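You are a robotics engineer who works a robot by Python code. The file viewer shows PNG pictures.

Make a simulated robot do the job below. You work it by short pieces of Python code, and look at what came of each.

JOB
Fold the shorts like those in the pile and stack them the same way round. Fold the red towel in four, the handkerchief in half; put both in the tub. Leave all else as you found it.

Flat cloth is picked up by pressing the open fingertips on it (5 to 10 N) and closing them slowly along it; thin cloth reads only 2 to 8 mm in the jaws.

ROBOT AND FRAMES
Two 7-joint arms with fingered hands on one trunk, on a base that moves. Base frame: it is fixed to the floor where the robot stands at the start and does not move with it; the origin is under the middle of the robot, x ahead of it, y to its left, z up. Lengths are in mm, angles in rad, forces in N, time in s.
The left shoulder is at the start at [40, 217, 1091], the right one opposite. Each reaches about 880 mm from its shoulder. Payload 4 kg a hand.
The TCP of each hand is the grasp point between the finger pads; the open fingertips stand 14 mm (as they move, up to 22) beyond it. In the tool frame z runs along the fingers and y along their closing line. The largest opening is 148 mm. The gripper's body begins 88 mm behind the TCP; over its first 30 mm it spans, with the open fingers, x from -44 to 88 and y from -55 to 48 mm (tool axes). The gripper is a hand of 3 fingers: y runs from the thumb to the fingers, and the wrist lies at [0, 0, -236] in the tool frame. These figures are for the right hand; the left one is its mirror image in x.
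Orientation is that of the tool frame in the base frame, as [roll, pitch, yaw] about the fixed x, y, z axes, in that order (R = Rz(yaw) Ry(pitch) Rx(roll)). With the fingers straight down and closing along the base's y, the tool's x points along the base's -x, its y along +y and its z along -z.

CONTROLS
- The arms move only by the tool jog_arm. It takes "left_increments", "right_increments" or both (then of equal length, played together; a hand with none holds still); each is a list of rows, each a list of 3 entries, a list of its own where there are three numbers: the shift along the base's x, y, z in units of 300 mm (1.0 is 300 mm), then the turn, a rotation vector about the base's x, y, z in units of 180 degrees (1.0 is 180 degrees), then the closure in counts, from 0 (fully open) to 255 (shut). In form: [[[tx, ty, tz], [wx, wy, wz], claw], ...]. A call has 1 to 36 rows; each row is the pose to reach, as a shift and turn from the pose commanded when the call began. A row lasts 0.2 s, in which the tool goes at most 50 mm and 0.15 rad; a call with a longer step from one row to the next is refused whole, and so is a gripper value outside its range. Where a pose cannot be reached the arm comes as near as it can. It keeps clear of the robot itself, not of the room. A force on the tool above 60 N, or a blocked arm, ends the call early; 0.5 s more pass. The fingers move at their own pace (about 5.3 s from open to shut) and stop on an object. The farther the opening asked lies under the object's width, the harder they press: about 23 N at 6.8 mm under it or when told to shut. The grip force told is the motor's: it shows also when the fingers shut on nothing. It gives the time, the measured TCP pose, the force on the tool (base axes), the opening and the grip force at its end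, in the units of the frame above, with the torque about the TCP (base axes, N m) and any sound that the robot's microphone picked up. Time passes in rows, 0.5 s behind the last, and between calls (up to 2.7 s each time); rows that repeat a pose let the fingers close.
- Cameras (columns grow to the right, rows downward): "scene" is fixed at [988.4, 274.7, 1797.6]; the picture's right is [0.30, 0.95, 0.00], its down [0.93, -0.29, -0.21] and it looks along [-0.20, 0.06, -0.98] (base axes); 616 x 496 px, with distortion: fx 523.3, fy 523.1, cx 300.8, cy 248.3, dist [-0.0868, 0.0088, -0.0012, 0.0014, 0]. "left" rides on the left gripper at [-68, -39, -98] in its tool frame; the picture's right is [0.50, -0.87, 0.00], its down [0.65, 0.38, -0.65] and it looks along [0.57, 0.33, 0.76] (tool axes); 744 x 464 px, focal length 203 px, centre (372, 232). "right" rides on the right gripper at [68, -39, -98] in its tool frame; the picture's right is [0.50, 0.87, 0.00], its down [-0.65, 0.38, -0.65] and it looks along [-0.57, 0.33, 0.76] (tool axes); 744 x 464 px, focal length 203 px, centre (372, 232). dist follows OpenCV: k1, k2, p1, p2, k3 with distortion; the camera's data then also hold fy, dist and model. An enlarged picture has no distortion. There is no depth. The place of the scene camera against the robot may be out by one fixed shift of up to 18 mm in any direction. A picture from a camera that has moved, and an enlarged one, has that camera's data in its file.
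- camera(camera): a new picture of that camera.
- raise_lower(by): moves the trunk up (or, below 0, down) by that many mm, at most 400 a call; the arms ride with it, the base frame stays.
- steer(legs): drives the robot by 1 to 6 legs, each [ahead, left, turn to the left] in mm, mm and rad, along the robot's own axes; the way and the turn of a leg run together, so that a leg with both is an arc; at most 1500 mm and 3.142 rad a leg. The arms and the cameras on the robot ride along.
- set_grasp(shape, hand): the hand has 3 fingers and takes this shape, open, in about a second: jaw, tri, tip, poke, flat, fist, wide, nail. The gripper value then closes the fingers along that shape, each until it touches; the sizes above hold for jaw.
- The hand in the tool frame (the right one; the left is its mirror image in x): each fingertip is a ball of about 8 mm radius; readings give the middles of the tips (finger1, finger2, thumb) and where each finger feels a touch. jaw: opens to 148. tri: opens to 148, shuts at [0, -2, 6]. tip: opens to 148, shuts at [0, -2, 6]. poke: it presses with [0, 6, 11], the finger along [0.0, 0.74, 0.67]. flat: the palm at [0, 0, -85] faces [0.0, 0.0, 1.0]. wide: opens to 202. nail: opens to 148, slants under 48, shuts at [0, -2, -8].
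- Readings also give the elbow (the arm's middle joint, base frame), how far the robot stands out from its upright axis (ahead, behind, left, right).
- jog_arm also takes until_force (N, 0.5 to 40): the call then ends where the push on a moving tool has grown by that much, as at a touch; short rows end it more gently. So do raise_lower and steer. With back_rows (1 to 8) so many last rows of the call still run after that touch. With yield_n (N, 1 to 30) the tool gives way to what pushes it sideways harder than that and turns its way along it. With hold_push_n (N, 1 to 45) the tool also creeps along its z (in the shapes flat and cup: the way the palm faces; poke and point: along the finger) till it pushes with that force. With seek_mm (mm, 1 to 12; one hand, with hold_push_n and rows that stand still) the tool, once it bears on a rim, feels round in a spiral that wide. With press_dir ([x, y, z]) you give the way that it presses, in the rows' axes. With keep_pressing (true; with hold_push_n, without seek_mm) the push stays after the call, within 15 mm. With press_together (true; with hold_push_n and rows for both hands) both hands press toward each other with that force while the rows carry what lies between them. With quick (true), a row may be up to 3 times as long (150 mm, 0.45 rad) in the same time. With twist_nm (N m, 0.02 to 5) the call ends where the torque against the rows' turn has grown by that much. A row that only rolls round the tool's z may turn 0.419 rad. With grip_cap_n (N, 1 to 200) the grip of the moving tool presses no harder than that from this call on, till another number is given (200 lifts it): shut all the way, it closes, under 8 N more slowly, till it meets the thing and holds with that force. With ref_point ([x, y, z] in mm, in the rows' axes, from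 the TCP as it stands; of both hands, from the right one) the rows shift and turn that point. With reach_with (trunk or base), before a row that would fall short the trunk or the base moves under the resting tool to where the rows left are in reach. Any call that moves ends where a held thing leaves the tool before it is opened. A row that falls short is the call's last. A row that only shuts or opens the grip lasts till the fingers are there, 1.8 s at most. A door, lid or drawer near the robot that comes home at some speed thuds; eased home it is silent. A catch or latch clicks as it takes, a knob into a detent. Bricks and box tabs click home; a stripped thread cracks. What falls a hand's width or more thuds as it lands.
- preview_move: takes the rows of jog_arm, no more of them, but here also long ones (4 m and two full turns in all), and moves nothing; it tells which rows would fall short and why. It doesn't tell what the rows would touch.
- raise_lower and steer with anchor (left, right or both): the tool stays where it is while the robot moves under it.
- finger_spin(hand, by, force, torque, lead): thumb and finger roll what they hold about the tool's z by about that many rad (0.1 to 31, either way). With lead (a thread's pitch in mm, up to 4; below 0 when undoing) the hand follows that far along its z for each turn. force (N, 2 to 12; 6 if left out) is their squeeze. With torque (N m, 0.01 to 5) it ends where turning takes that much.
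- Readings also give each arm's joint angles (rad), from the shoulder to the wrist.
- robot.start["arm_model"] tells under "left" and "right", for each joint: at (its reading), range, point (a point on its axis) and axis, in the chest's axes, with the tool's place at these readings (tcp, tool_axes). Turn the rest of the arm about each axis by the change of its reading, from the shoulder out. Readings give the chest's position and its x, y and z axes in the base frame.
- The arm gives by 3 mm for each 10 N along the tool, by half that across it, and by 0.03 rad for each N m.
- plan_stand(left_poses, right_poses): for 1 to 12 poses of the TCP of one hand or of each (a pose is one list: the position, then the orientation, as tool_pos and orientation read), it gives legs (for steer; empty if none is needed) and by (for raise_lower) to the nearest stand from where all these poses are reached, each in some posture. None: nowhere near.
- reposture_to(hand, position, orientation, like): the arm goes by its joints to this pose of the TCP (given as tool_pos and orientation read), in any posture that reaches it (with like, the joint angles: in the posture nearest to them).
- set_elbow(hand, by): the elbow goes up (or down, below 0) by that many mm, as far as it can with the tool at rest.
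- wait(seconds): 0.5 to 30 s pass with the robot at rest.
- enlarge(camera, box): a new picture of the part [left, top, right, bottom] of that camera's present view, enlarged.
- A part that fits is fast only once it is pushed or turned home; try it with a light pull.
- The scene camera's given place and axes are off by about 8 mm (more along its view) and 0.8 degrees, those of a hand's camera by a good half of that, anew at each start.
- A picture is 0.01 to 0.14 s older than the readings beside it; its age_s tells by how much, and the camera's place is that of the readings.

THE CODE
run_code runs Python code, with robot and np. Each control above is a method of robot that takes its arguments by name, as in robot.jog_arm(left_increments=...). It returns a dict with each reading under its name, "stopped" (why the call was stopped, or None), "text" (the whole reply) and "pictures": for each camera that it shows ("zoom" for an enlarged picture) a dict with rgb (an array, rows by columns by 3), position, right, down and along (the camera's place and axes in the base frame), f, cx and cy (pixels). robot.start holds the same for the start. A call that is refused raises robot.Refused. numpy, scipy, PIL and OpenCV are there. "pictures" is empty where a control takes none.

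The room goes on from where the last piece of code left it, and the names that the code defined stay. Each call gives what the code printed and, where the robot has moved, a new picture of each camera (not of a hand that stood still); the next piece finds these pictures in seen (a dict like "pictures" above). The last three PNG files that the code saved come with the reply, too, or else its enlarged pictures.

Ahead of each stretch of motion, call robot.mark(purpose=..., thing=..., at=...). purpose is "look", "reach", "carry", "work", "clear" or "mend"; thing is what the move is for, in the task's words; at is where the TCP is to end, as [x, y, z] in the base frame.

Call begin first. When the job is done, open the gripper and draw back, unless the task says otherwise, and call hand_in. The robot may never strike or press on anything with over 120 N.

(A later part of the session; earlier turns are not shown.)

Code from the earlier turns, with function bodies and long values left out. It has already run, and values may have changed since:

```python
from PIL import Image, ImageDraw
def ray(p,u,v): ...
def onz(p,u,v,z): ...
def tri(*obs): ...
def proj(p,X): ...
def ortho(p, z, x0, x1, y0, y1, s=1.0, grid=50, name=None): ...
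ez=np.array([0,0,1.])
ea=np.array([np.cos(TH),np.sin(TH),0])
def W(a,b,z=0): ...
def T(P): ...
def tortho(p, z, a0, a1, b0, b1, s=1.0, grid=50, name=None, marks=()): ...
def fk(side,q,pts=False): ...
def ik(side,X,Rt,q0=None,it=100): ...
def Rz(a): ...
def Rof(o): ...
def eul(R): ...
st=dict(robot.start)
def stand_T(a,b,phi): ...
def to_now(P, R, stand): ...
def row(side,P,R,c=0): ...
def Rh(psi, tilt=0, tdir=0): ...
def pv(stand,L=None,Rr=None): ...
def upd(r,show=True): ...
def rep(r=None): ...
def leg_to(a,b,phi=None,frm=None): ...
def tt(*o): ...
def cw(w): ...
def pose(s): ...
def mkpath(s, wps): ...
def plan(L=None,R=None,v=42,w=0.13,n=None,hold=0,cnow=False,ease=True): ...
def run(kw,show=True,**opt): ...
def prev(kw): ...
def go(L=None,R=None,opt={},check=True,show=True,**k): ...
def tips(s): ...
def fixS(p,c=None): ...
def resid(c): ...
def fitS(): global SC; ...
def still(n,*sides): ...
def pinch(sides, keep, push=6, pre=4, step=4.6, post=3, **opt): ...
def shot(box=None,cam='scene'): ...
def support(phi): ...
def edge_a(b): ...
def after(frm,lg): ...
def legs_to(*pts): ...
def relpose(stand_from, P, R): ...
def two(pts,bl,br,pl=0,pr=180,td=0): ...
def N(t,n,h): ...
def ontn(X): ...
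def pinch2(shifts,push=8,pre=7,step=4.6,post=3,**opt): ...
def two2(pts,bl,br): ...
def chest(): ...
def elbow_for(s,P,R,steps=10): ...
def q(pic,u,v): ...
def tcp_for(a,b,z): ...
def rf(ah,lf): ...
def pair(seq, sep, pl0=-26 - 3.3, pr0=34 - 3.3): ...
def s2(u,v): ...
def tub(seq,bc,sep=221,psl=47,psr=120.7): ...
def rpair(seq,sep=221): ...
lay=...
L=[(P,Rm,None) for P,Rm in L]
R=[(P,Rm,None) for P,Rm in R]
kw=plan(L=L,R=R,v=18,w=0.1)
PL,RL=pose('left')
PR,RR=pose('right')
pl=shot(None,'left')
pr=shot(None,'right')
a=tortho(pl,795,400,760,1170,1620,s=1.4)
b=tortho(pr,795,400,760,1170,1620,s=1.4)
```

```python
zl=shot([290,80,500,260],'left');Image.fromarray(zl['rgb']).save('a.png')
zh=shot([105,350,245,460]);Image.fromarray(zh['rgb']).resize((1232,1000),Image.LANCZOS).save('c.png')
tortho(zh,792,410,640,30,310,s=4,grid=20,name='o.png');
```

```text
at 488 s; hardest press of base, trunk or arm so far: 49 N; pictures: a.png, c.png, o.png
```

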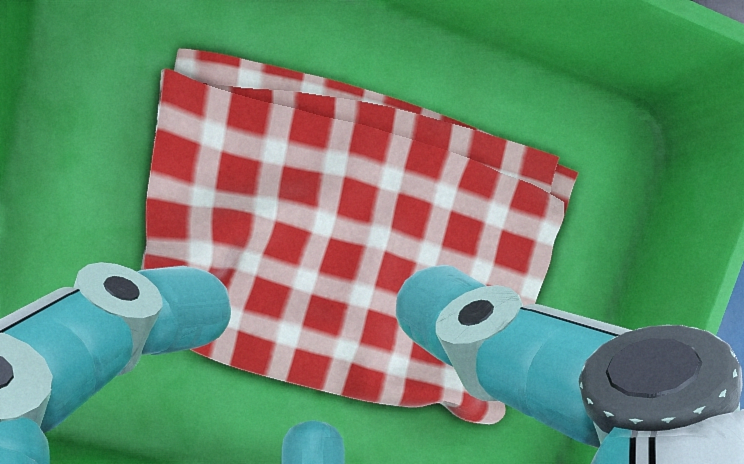

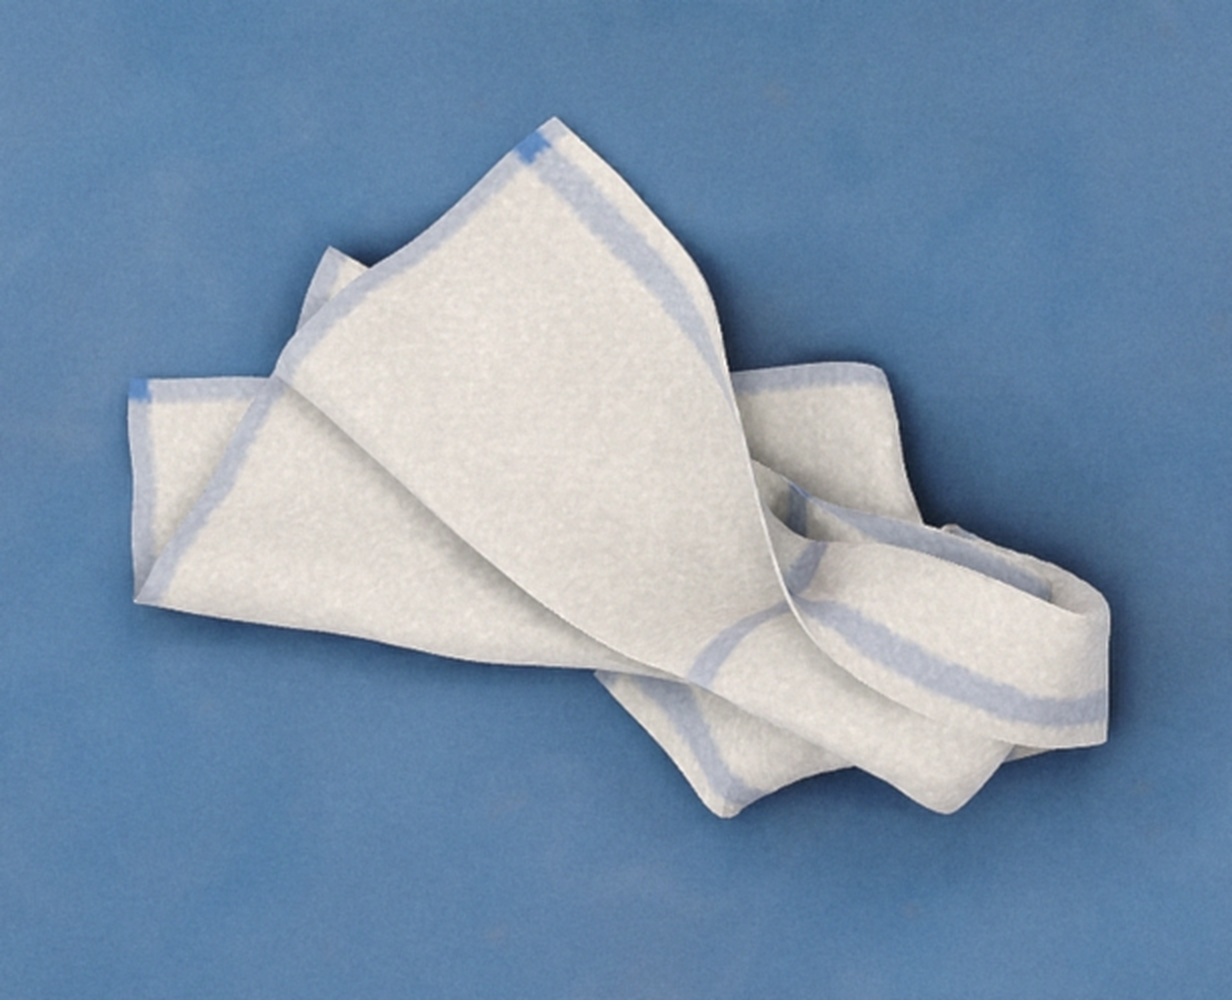

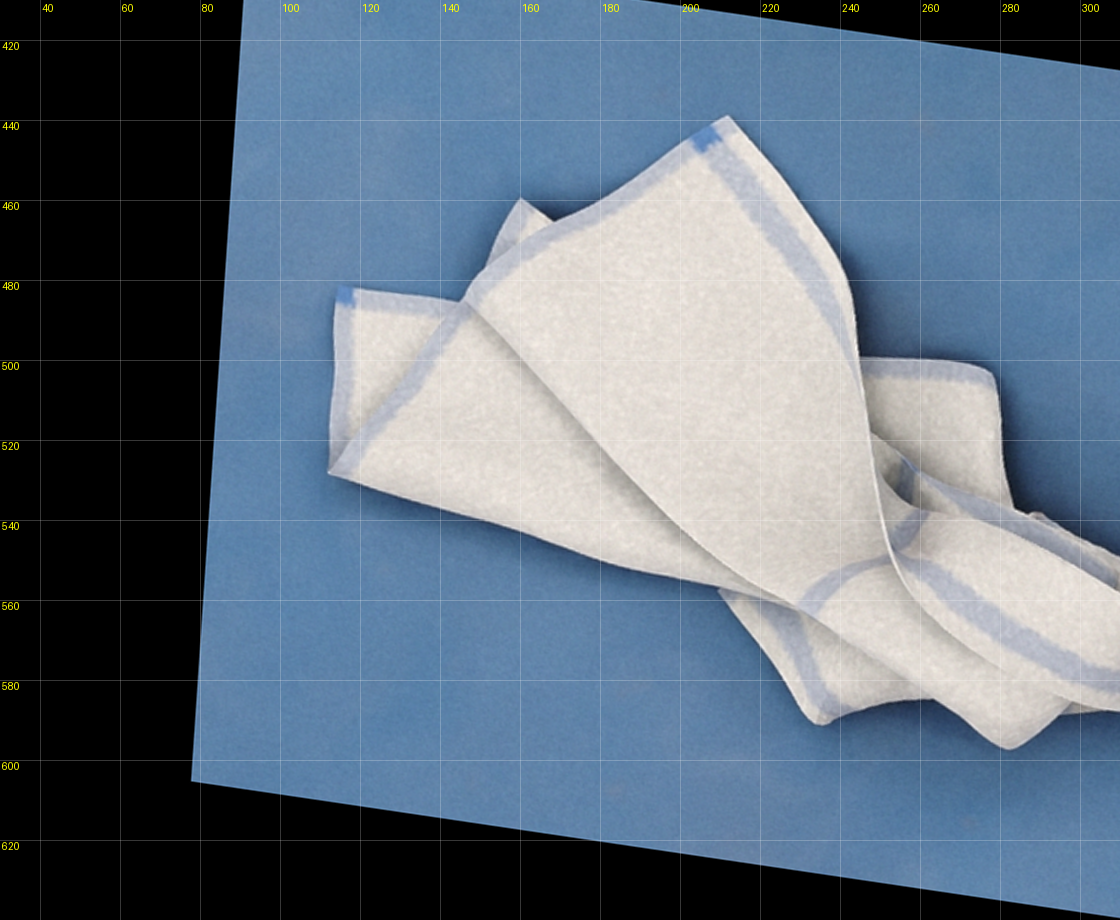

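```python
X2=(-280,365,-43);S4=stand_T(*X2)
print(pv(S4,[(W(440,212,870),Rh(78)),(W(440,212,797),Rh(78)),(W(464,207,793),Rh(78)),(W(470,300,850),Rh(30)),(W(480,450,830),Rh(0)),(W(470,700,830),Rh(0))]))
l=legs_to((-265,800,0),X2)
l=legs_to((-290,760,-8),(-293,540,-27),X2)
```

```text
every row is in reach
leg [ -53.57 -449.8    -0.  ] clearance [41. 46. 51. 55. 60. 65. 70. 75. 79. 84.]
leg [ 148.94 -420.02   -0.75] clearance [58. 36. 19.  7. -1. -4. -3.  4. 15. 30.]
leg [ -44.26 -494.48   -0.14] clearance [38. 41. 44. 48. 53. 58. 64. 71. 79. 87.]
leg [  63.59 -211.69   -0.33] clearance [79. 72. 66. 61. 58. 55. 53. 52. 52. 53.]
leg [ 111.39 -136.34   -0.28] clearance [48. 43. 39. 36. 33. 31. 30. 29. 29. 30.]
at 488 s; hardest press of base, trunk or arm so far: 49 N; pictures: scene
```

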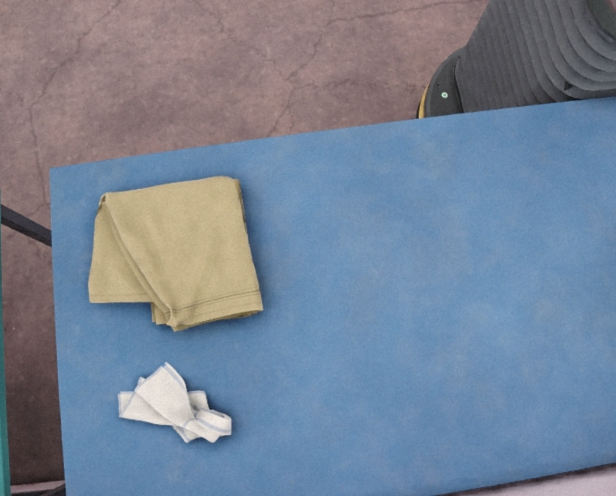

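```python
robot.mark(purpose='reach',thing='handkerchief, first corner',at=[float(x) for x in W(440,212,797)])
upd(robot.steer(legs=legs_to((-300,760,-8),(-308,520,-30))))
upd(robot.steer(legs=legs_to((-283,360,-43))))
```

```text
leg [ -54.24 -495.18   -0.14] clearance [39. 43. 47. 52. 58. 64. 71. 79. 88. 97.]
leg [  71.01 -230.95   -0.38] clearance [88. 80. 74. 69. 65. 62. 61. 61. 62. 65.]
t 493.0 stopped None | base a,b,phi [-303.3  523.2  -29.9] chest z 1101.7
  left T [ 414.5  333.9 1020.1] F [-1.3, -1.4, -1.4] w 44.2 g 0.0 q [ 1.84  0.48 -1.67  1.25 -2.19  1.51 -0.38]
  right T [ 308.7  147.3 1019.1] F [0.0, 0.7, 0.4] w 42.4 g 0.1 q [ 1.86  0.13 -1.74  1.09 -2.18  1.48  0.07]
  > hardest press of base, trunk or arm so far: 49 N
  > stops so far: 2
leg [ 113.59 -119.46   -0.23] clearance [55. 51. 47. 43. 40. 38. 36. 34. 33. 33.]
t 495.3 stopped None | base a,b,phi [-282.6  358.4  -42.7] chest z 1101.7
  left T [ 373.7   13.2 1020.5] F [-1.0, -0.3, -1.3] w 44.2 g 0.1 q [ 1.84  0.48 -1.67  1.25 -2.19  1.51 -0.38]
  right T [ 228.3 -145.  1019.6] F [0.2, 0.0, 0.5] w 42.4 g 0.0 q [ 1.87  0.13 -1.74  1.09 -2.18  1.48  0.07]
  > hardest press of base, trunk or arm so far: 49 N
  > stops so far: 2
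at 495 s; hardest press of base, trunk or arm so far: 49 N; pictures: scene, right, left
```

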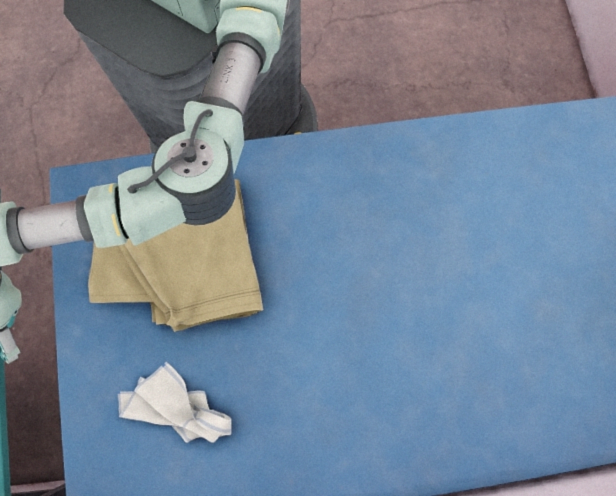

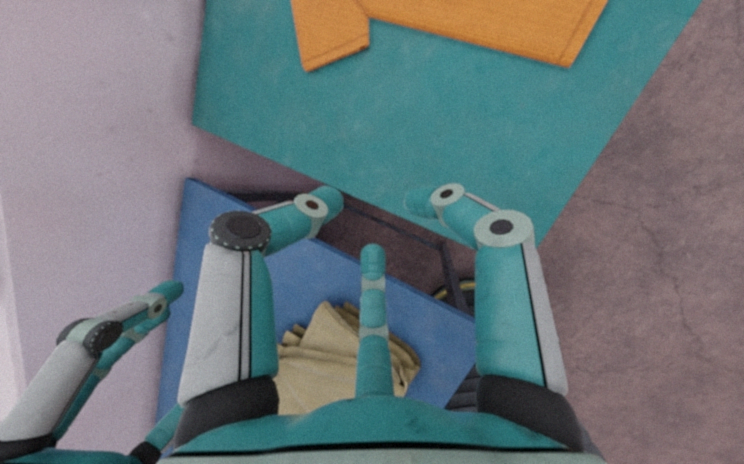

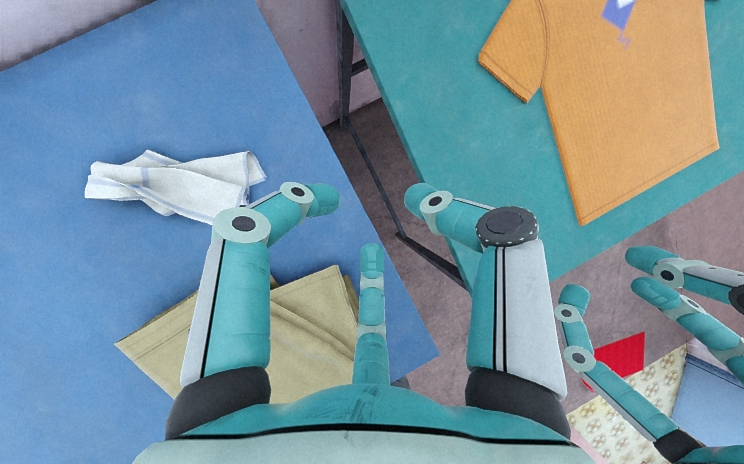

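```python
go(L=[(W(430,150,945),Rh(45,14,-43),None),(W(441,213,872),Rh(78),cw(52))],v=36)
pl=shot(None,'left')
z=shot([220,40,560,260],'left');Image.fromarray(z['rgb']).resize((1488,928),Image.LANCZOS).save('a.png')
print([np.round(T(t)) for t in tips('left')])
```

```text
preview 13 rows: every row is in reach
t 499.0 stopped None | base a,b,phi [-282.5  358.5  -42.7] chest z 1101.7
  left T [440.7 212.1 871.6] F [0.1, 0.1, -0.7] w 49.4 g 0.0 q [ 1.64  0.65 -1.72  0.89 -2.05  1.85  0.18]
  right T [ 228.6 -145.6 1018.9] F [0.2, -0.1, 0.8] w 42.4 g 0.0 q [ 1.86  0.13 -1.74  1.09 -2.18  1.48  0.07]
  > left joints allow a turn about the tool's z of: [3.142, -2.967]
  > hardest press of base, trunk or arm so far: 49 N
  > stops so far: 2
[array([432., 244., 866.]), array([418., 187., 866.]), array([473., 205., 866.])]
at 499 s; hardest press of base, trunk or arm so far: 49 N; pictures: scene, left, a.png
```

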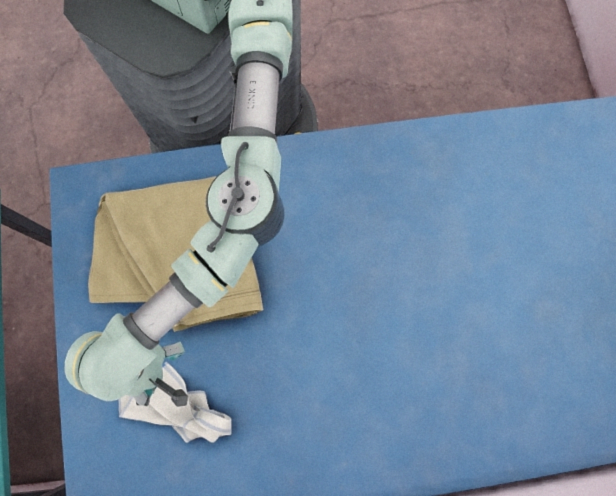

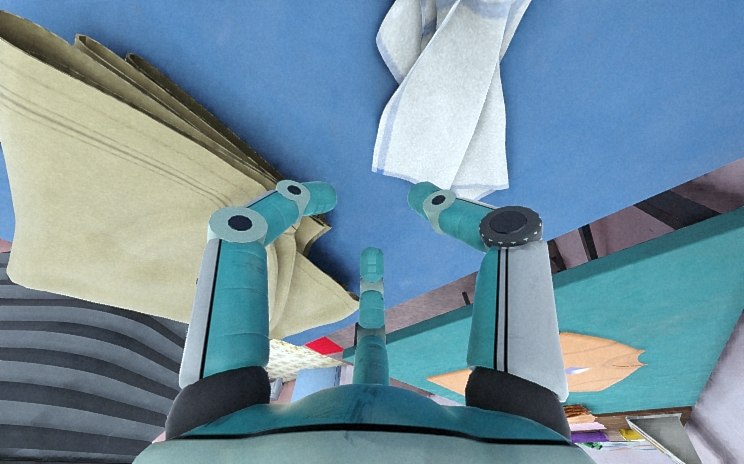

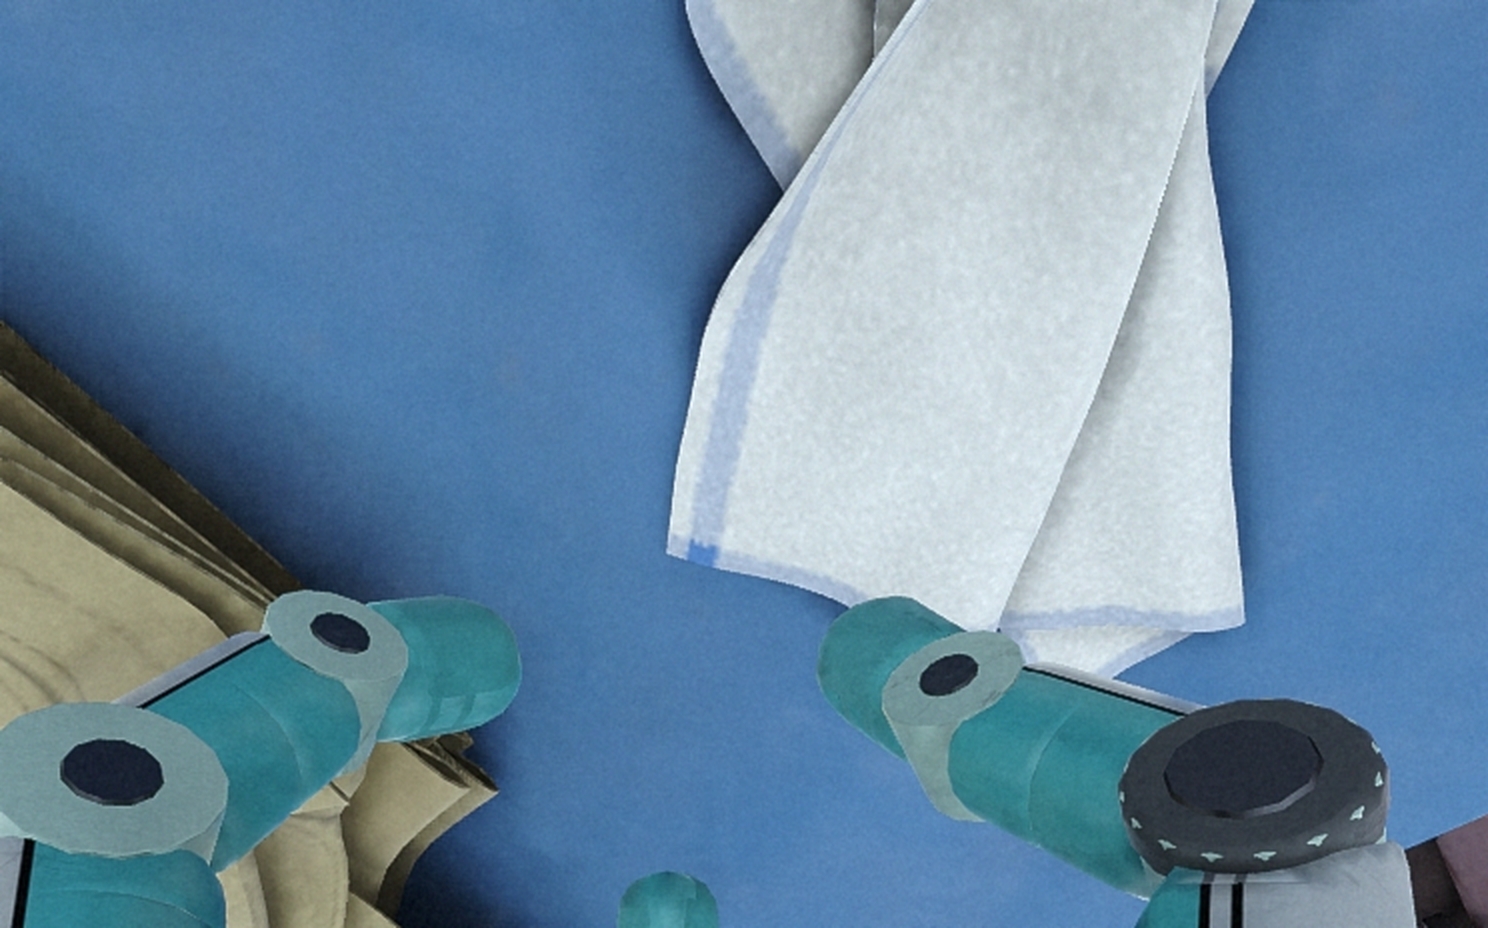

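```python
c1,err=tt((z,667/2,552/2),(zh,555/2,117/2));print(c1,err,T(onz(z,667/2,552/2,786)))
c1=T(onz(z,667/2,552/2,787))
go(L=[(W(c1[0]-1,c1[1],835),Rh(78),None),(W(c1[0]-1,c1[1],806),Rh(78),None)],v=22,show=False)
pinch(['left'],1,push=6,pre=7)
z=shot([220,40,560,260],'left');Image.fromarray(z['rgb']).save('a.png')
```

```text
[439.3 210.7 790.4] [1. 1.] [438.12  208.282 786.   ]
preview 5 rows: every row is in reach
t 504.8 stopped None | base a,b,phi [-282.6  358.5  -42.7] chest z 1101.8
  left T [462.2 202.2 791.9] F [-1.9, 0.5, 6.7] w 15.9 g 22.7 q [ 1.48  0.51 -1.68  0.54 -2.    1.7   0.04]
  right T [ 227.8 -145.3 1019.3] F [-0.1, -0.4, 1.3] w 42.4 g 0.0 q [ 1.86  0.12 -1.74  1.09 -2.18  1.48  0.07]
  > left_mean force: [-2.1, 0.67, 6.03]
  > right_mean force: [0.05, -0.18, 0.88]
  > left joints allow a turn about the tool's z of: [2.967, -2.967]
  > hardest press of base, trunk or arm so far: 49 N
  > stops so far: 2
at 505 s; hardest press of base, trunk or arm so far: 49 N; pictures: scene, left, a.png
```

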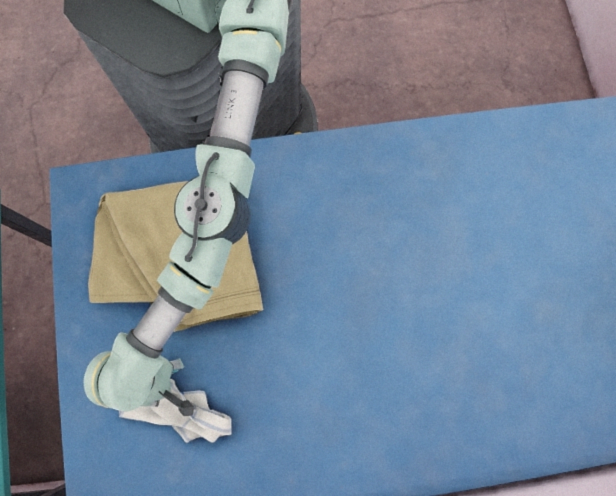

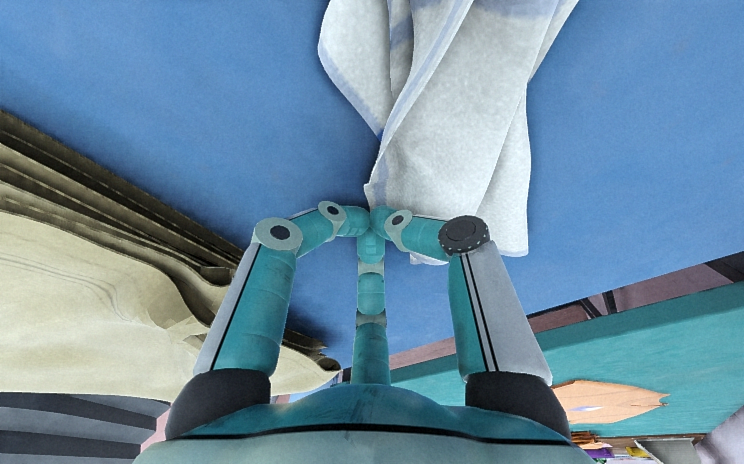

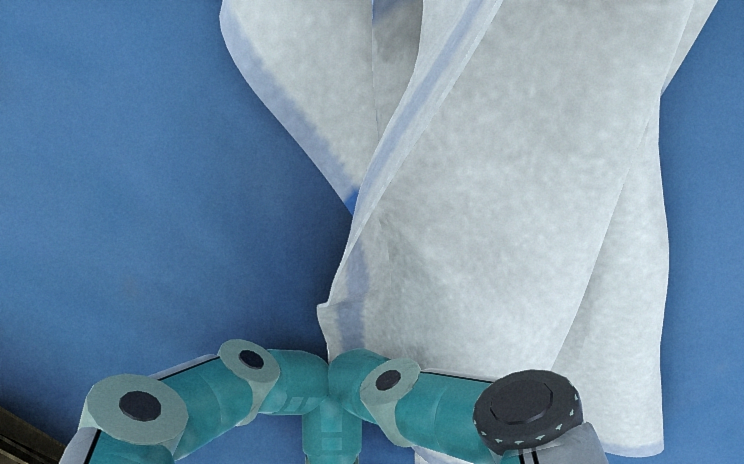

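```python
robot.mark(purpose='work',thing='handkerchief: draw it out flat by one corner',at=[float(x) for x in W(470,760,825)])
go(L=[(W(462,208,825),Rh(76),None),(W(462,250,862),Rh(55),None),(W(465,330,872),Rh(28),None)],v=24)
p=shot([90,300,330,480]);tortho(p,790,380,660,50,480,s=2.5,name='o.png');
```

```text
preview 10 rows: every row is in reach
t 507.3 stopped None | base a,b,phi [-282.5  358.5  -42.7] chest z 1101.7
  left T [464.4 330.7 868.7] F [0.5, -0.1, -0.7] w 13.3 g 22.7 q [ 1.7   0.92 -1.82  1.06 -1.99  1.79 -0.78]
  right T [ 228.5 -145.7 1018.8] F [0.0, 0.0, 0.4] w 42.4 g 0.1 q [ 1.86  0.13 -1.74  1.09 -2.18  1.48  0.07]
  > left joints allow a turn about the tool's z of: [2.269, -4.014]
  > hardest press of base, trunk or arm so far: 49 N
  > stops so far: 2
at 507 s; hardest press of base, trunk or arm so far: 49 N; pictures: scene, left, o.png
```

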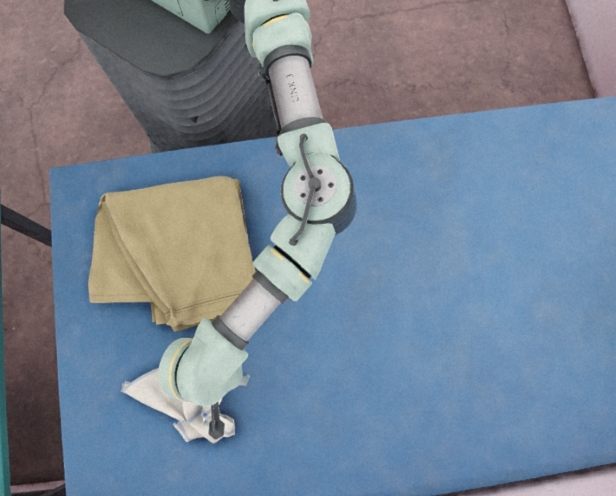

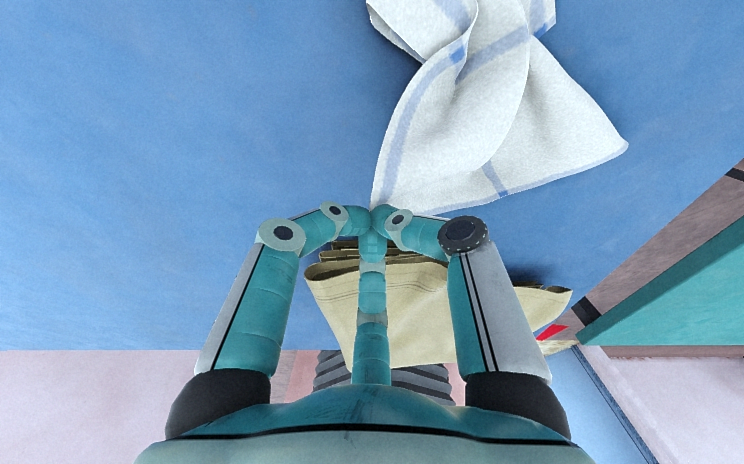

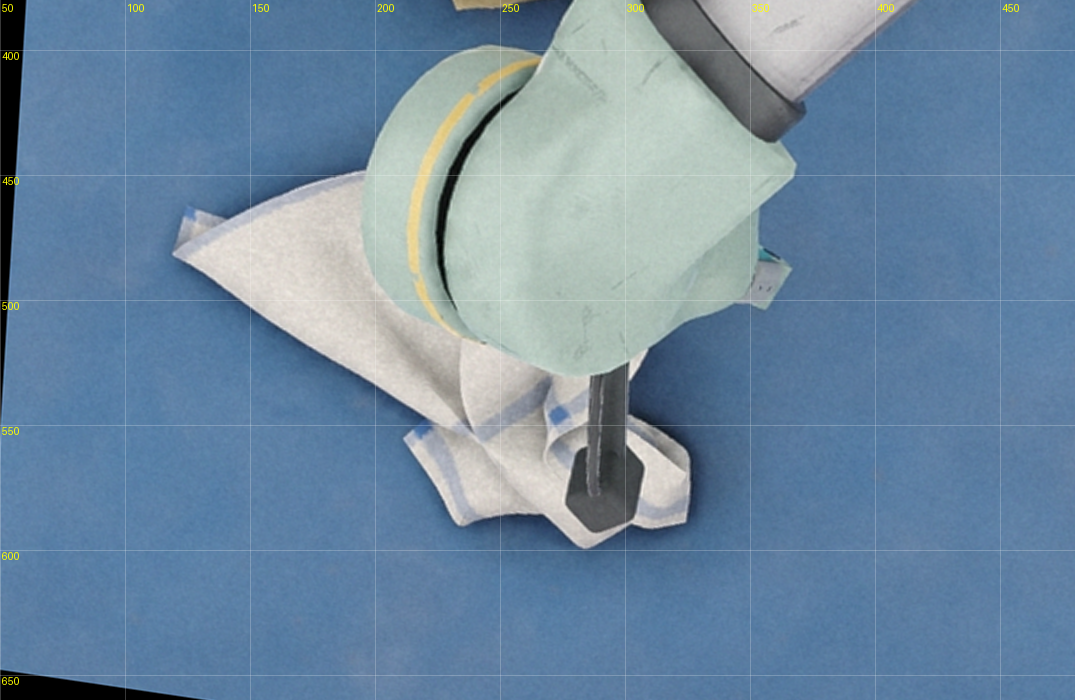

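```python
go(L=[(W(478,420,850),Rh(12),None),(W(488,520,830),Rh(5,4),None),(W(480,660,822),Rh(5,4),None),(W(440,770,822),Rh(10),None)],v=26)
p=shot([170,250,470,460]);tortho(p,790,300,680,350,850,s=2.4,name='o.png');
```

```text
preview 19 rows: every row is in reach
t 512.3 stopped None | base a,b,phi [-282.5  358.5  -42.7] chest z 1101.7
  left T [440.6 770.4 822.6] F [0.3, -0.8, -1.0] w 13.3 g 22.9 q [ 1.62  1.58 -1.81  0.85 -1.98  1.71 -1.92]
  right T [ 228.5 -145.3 1018.9] F [-0.3, 0.2, 0.7] w 42.4 g 0.0 q [ 1.86  0.13 -1.74  1.09 -2.18  1.48  0.06]
  > left joints allow a turn about the tool's z of: [1.047, -4.887]
  > hardest press of base, trunk or arm so far: 49 N
  > stops so far: 2
at 512 s; hardest press of base, trunk or arm so far: 49 N; pictures: scene, left, o.png
```

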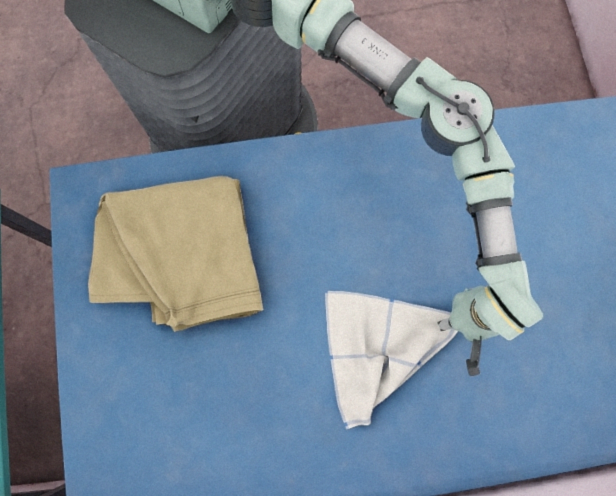

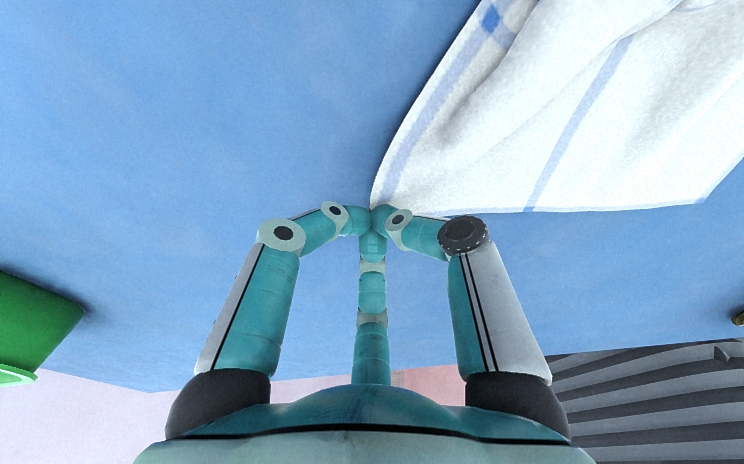

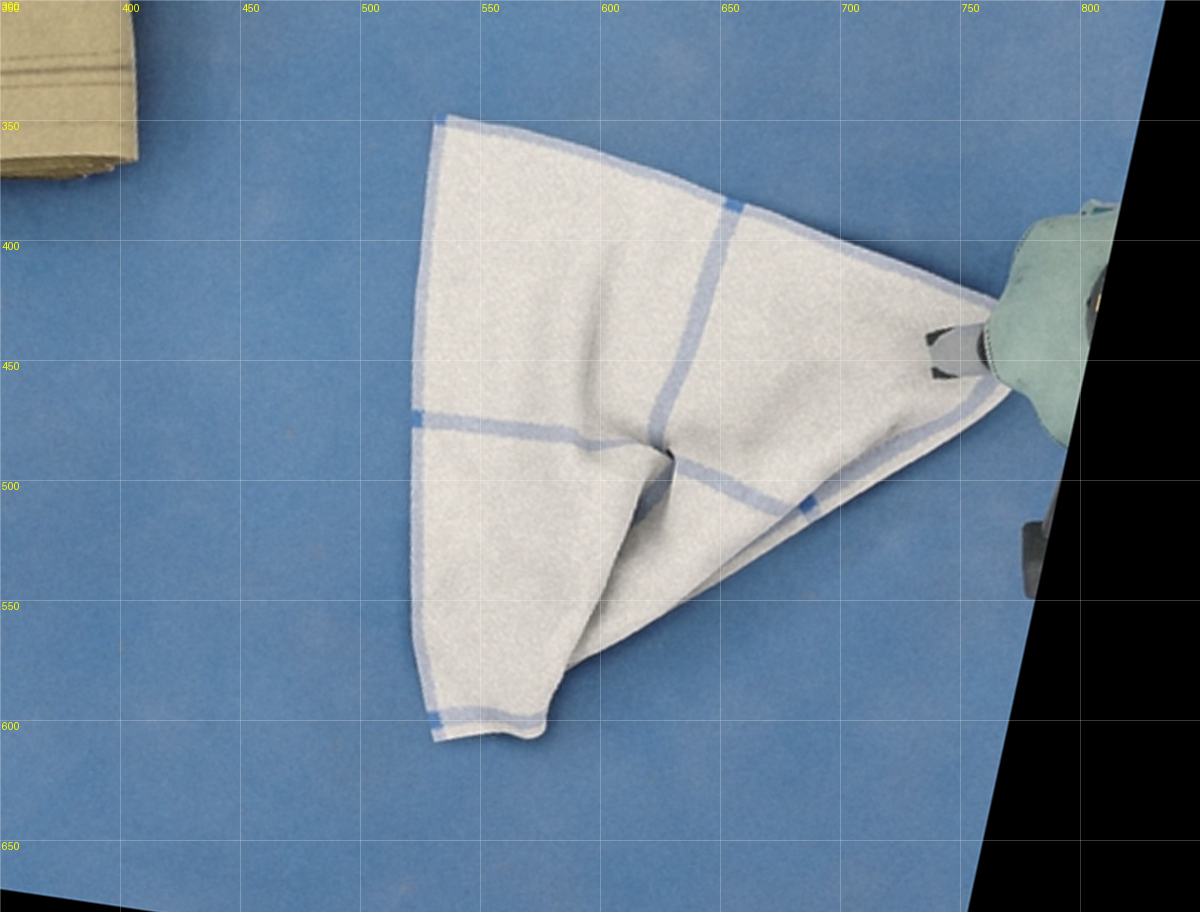

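```python
robot.mark(purpose='reach',thing='handkerchief, second corner',at=[float(x) for x in W(348,531,797)])
S5=stand_T(-234,670,0)
Rp=to_now(W(340,540,935),Rh(125),S5);print(T(Rp[0]))
PL,RL=pose('left')
print(pv(S5,[(PL,Rh(15,20))]))
go(L=[(PL,Rh(15,20),None)],R=[(Rp[0],Rp[1],cw(52))],show=False)
lg=legs_to((-298,500,-27),(-270,610,-10),(-234,670,0))
```

```text
[  51.155 -126.324  935.   ]
every row is in reach
preview 7 rows: every row is in reach
leg [-93.88 107.59   0.27] clearance [32. 33. 34. 36. 38. 41. 44. 48. 52. 57.]
leg [ -8.38 113.62   0.3 ] clearance [55. 54. 53. 52. 52. 53. 54. 55. 58. 60.]
leg [30.67 62.99  0.17] clearance [59. 57. 56. 55. 54. 53. 52. 52. 52. 52.]
at 515 s; hardest press of base, trunk or arm so far: 49 N; pictures: scene, right, left
```

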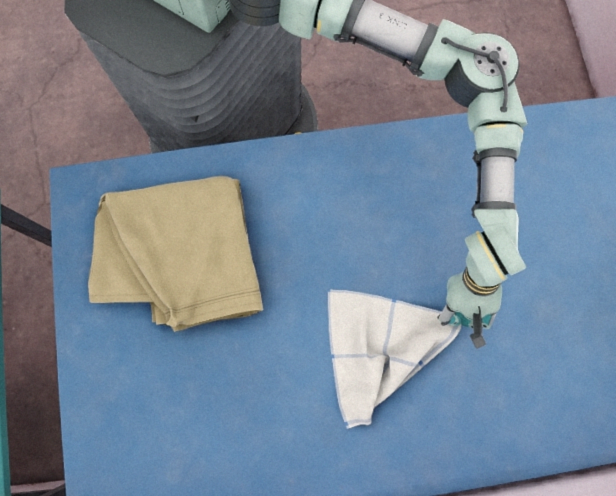

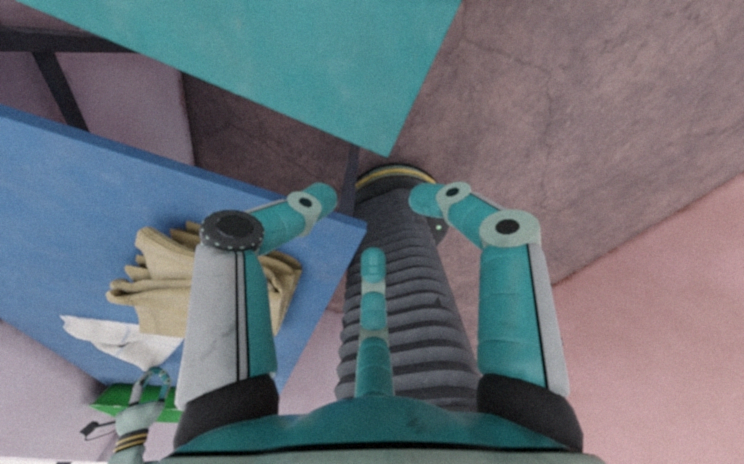

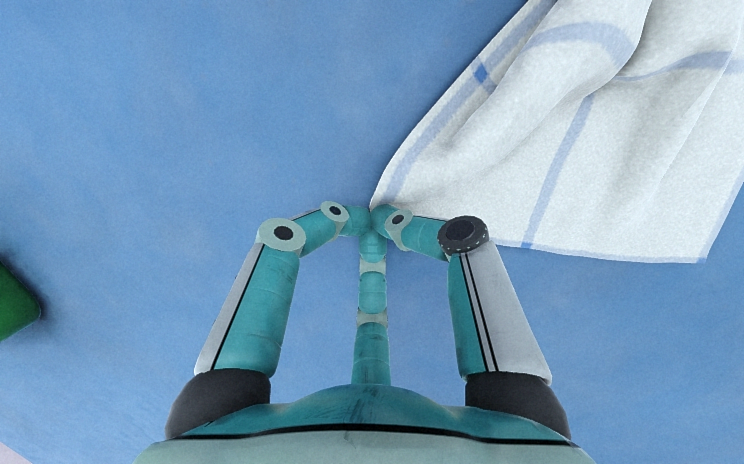

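```python
upd(robot.steer(legs=lg,anchor='left'))
if st['stopped'] is None:
    go(R=[(W(347,531,860),Rh(125),cw(52))],v=30)
    z=shot([220,40,560,260],'right');Image.fromarray(z['rgb']).resize((1488,928),Image.LANCZOS).save('a.png')
    zh=shot([305,270,385,350]);tortho(zh,785,320,420,490,600,s=7,grid=10,name='o.png')
```

```text
t 523.0 stopped None | base a,b,phi [-234.4  667.4    0.2] chest z 1101.6
  left T [440.9 771.1 822.6] F [-0.5, -0.9, -1.2] w 13.3 g 23.2 q [ 1.63  0.3  -1.88  1.24 -2.09  1.3  -0.65]
  right T [342.4 538.3 935. ] F [0.0, -0.2, 0.6] w 49.4 g 0.1 q [ 1.85  0.41 -1.82  1.37 -1.86  1.79 -0.25]
  > hardest press of base, trunk or arm so far: 49 N
  > stops so far: 2
preview 5 rows: every row is in reach
t 524.5 stopped None | base a,b,phi [-234.4  667.3    0.2] chest z 1101.6
  left T [440.7 771.1 822.9] F [-0.5, -0.6, -1.0] w 13.3 g 22.9 q [ 1.63  0.3  -1.88  1.24 -2.09  1.3  -0.65]
  right T [347.2 530.7 859.6] F [-0.4, 0.0, 1.0] w 49.4 g 0.0 q [ 1.71  0.42 -1.84  1.37 -1.91  1.66 -0.19]
  > right joints allow a turn about the tool's z of: [3.665, -2.793]
  > hardest press of base, trunk or arm so far: 49 N
  > stops so far: 2
at 525 s; hardest press of base, trunk or arm so far: 49 N; pictures: scene, right, a.png, o.png
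```

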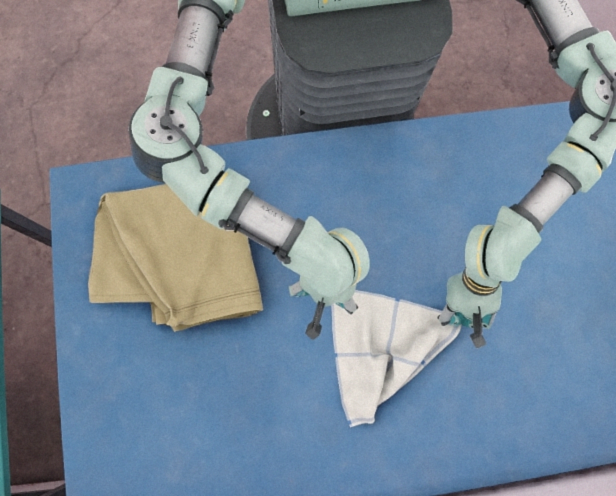

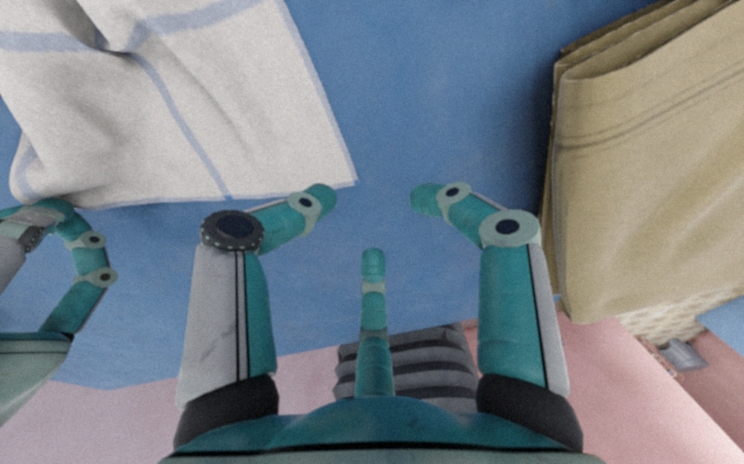

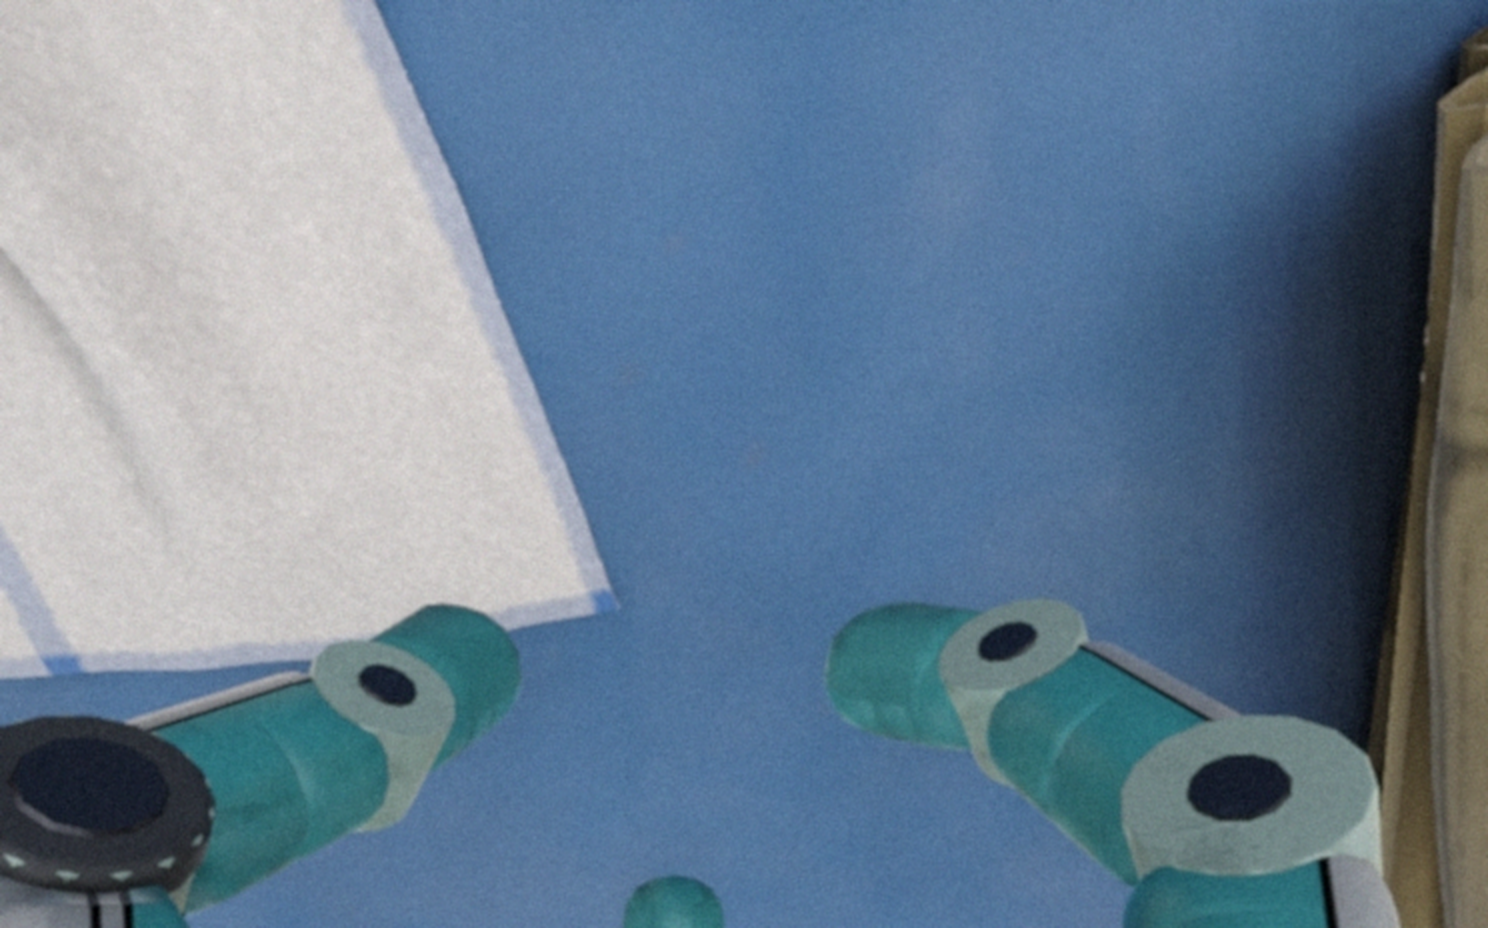

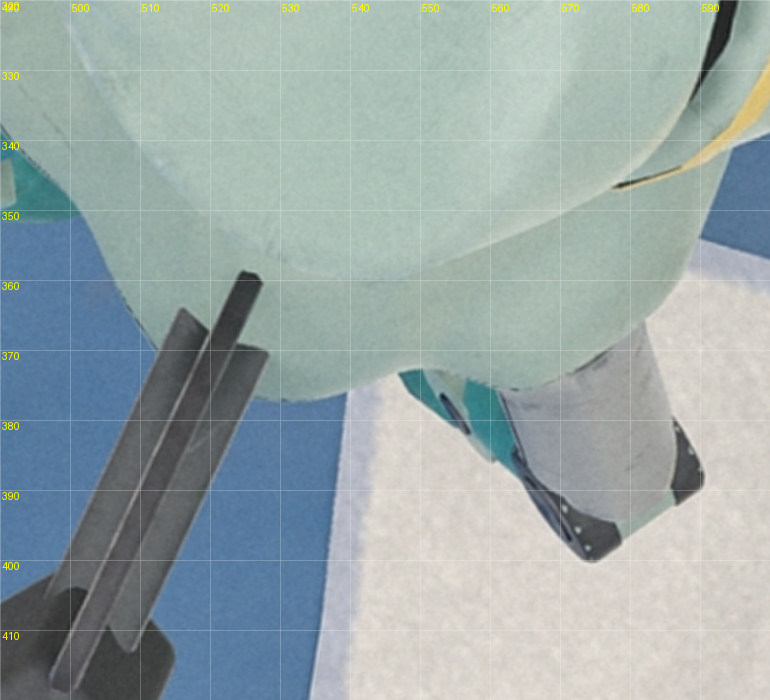

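```python
c2=T(onz(z,619/2,607/2,783));print(c2)
go(R=[(W(c2[0],c2[1],830),Rh(125),None),(W(c2[0],c2[1],805),Rh(125),None)],v=22,show=False)
pinch(['right'],1,push=6,pre=7)
z=shot([240,100,520,280],'right');Image.fromarray(z['rgb']).save('a.png')
print(np.linalg.norm(pose('left')[0]-pose('right')[0]))
```

```text
[340.241 546.222 783.   ]
preview 5 rows: every row is in reach
t 531.2 stopped None | base a,b,phi [-234.4  667.3    0.2] chest z 1101.6
  left T [440.4 771.1 822.8] F [-0.5, -0.7, -1.0] w 13.3 g 23.3 q [ 1.63  0.3  -1.88  1.24 -2.09  1.3  -0.65]
  right T [359.7 562.  796.4] F [-0.5, -0.9, 6.8] w 0.0 g 22.6 q [ 1.59  0.32 -1.84  1.24 -1.94  1.57 -0.16]
  > left_mean force: [-0.46, -0.6, -1.04]
  > right_mean force: [-0.85, -1.33, 7.63]
  > right joints allow a turn about the tool's z of: [3.491, -2.793]
  > hardest press of base, trunk or arm so far: 49 N
  > stops so far: 2
225.76948420900467
at 531 s; hardest press of base, trunk or arm so far: 49 N; pictures: scene, right, a.png
```

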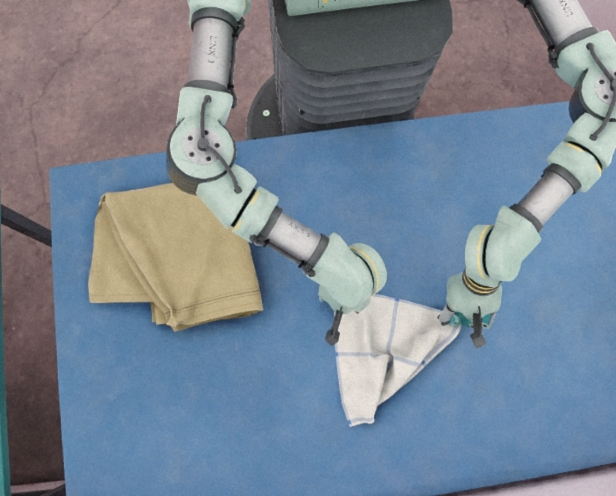

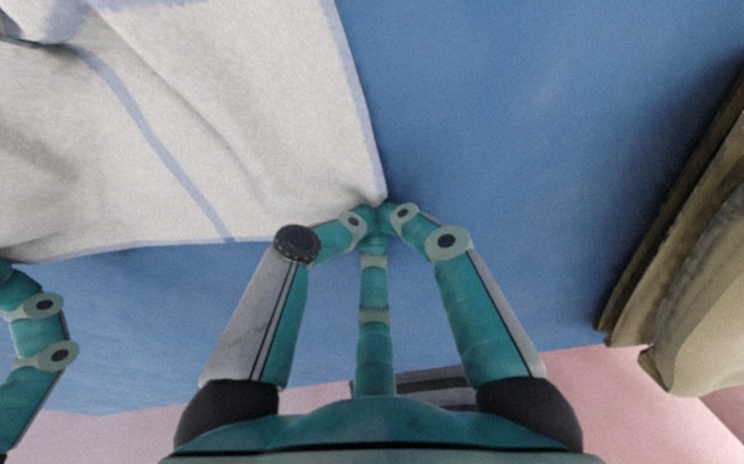

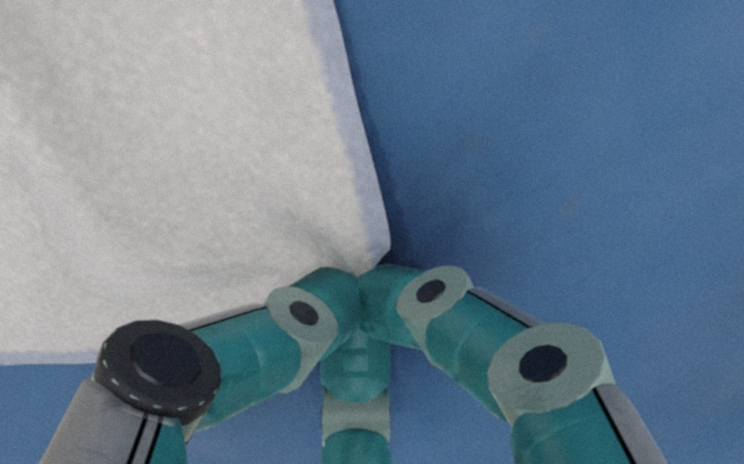

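```python
robot.mark(purpose='work',thing='handkerchief: lift by two corners',at=[float(x) for x in W(200,590,1080)])
go(R=[(W(358,564,840),Rh(125),None)],v=16)
```

```text
preview 5 rows: every row is in reach
t 532.8 stopped None | base a,b,phi [-234.4  667.4    0.2] chest z 1101.6
  left T [440.6 771.3 822.8] F [-0.1, 0.0, -1.1] w 13.3 g 23.0 q [ 1.63  0.3  -1.88  1.24 -2.09  1.3  -0.65]
  right T [358.3 563.8 838.2] F [-0.5, 0.0, 0.4] w 0.0 g 3.2 q [ 1.66  0.32 -1.84  1.27 -1.91  1.64 -0.18]
  > right joints allow a turn about the tool's z of: [3.665, -2.793]
  > hardest press of base, trunk or arm so far: 49 N
  > stops so far: 2
at 533 s; hardest press of base, trunk or arm so far: 49 N; pictures: scene, right
```

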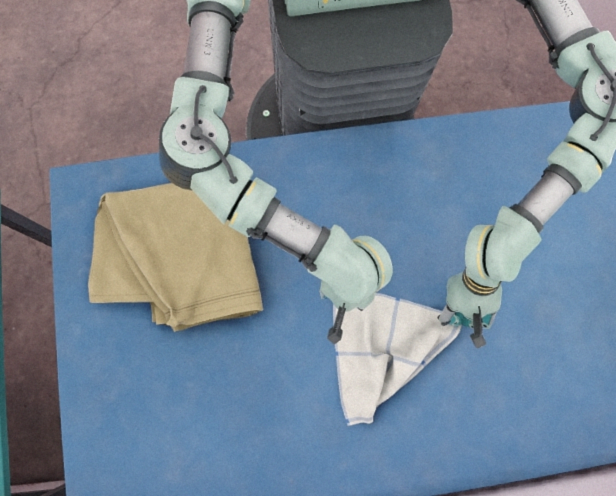

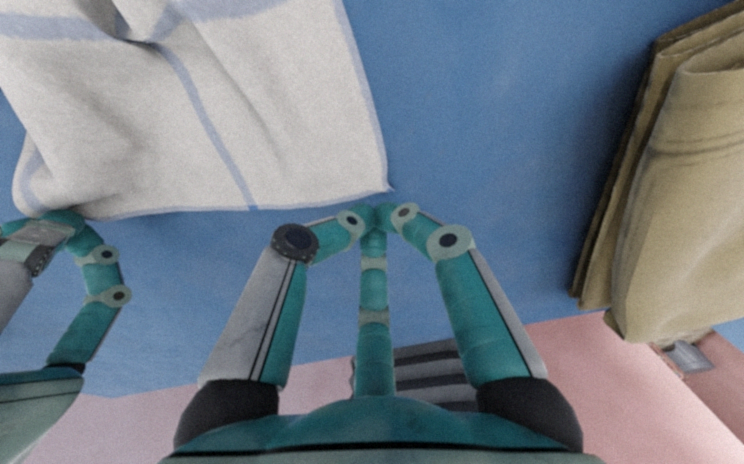

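```python
robot.mark(purpose='mend',thing='handkerchief, second corner again',at=[float(x) for x in W(375,575,797)])
z=shot([200,40,500,230],'right');tortho(z,784,310,440,510,660,s=6,grid=10,name='o.png')
pr=shot(None,'right');print([np.round(T(onz(pr,u_,v_,784)),1) for u_,v_ in((393,189),(386,182),(376,120),(320,201),(252,208))])
```

```text
[array([345.6, 550.4, 784. ]), array([354. , 553.3, 784. ]), array([398.8, 542. , 784. ]), array([361.8, 612.6, 784. ]), array([381.6, 672.1, 784. ])]
at 533 s; hardest press of base, trunk or arm so far: 49 N; pictures: o.png
```

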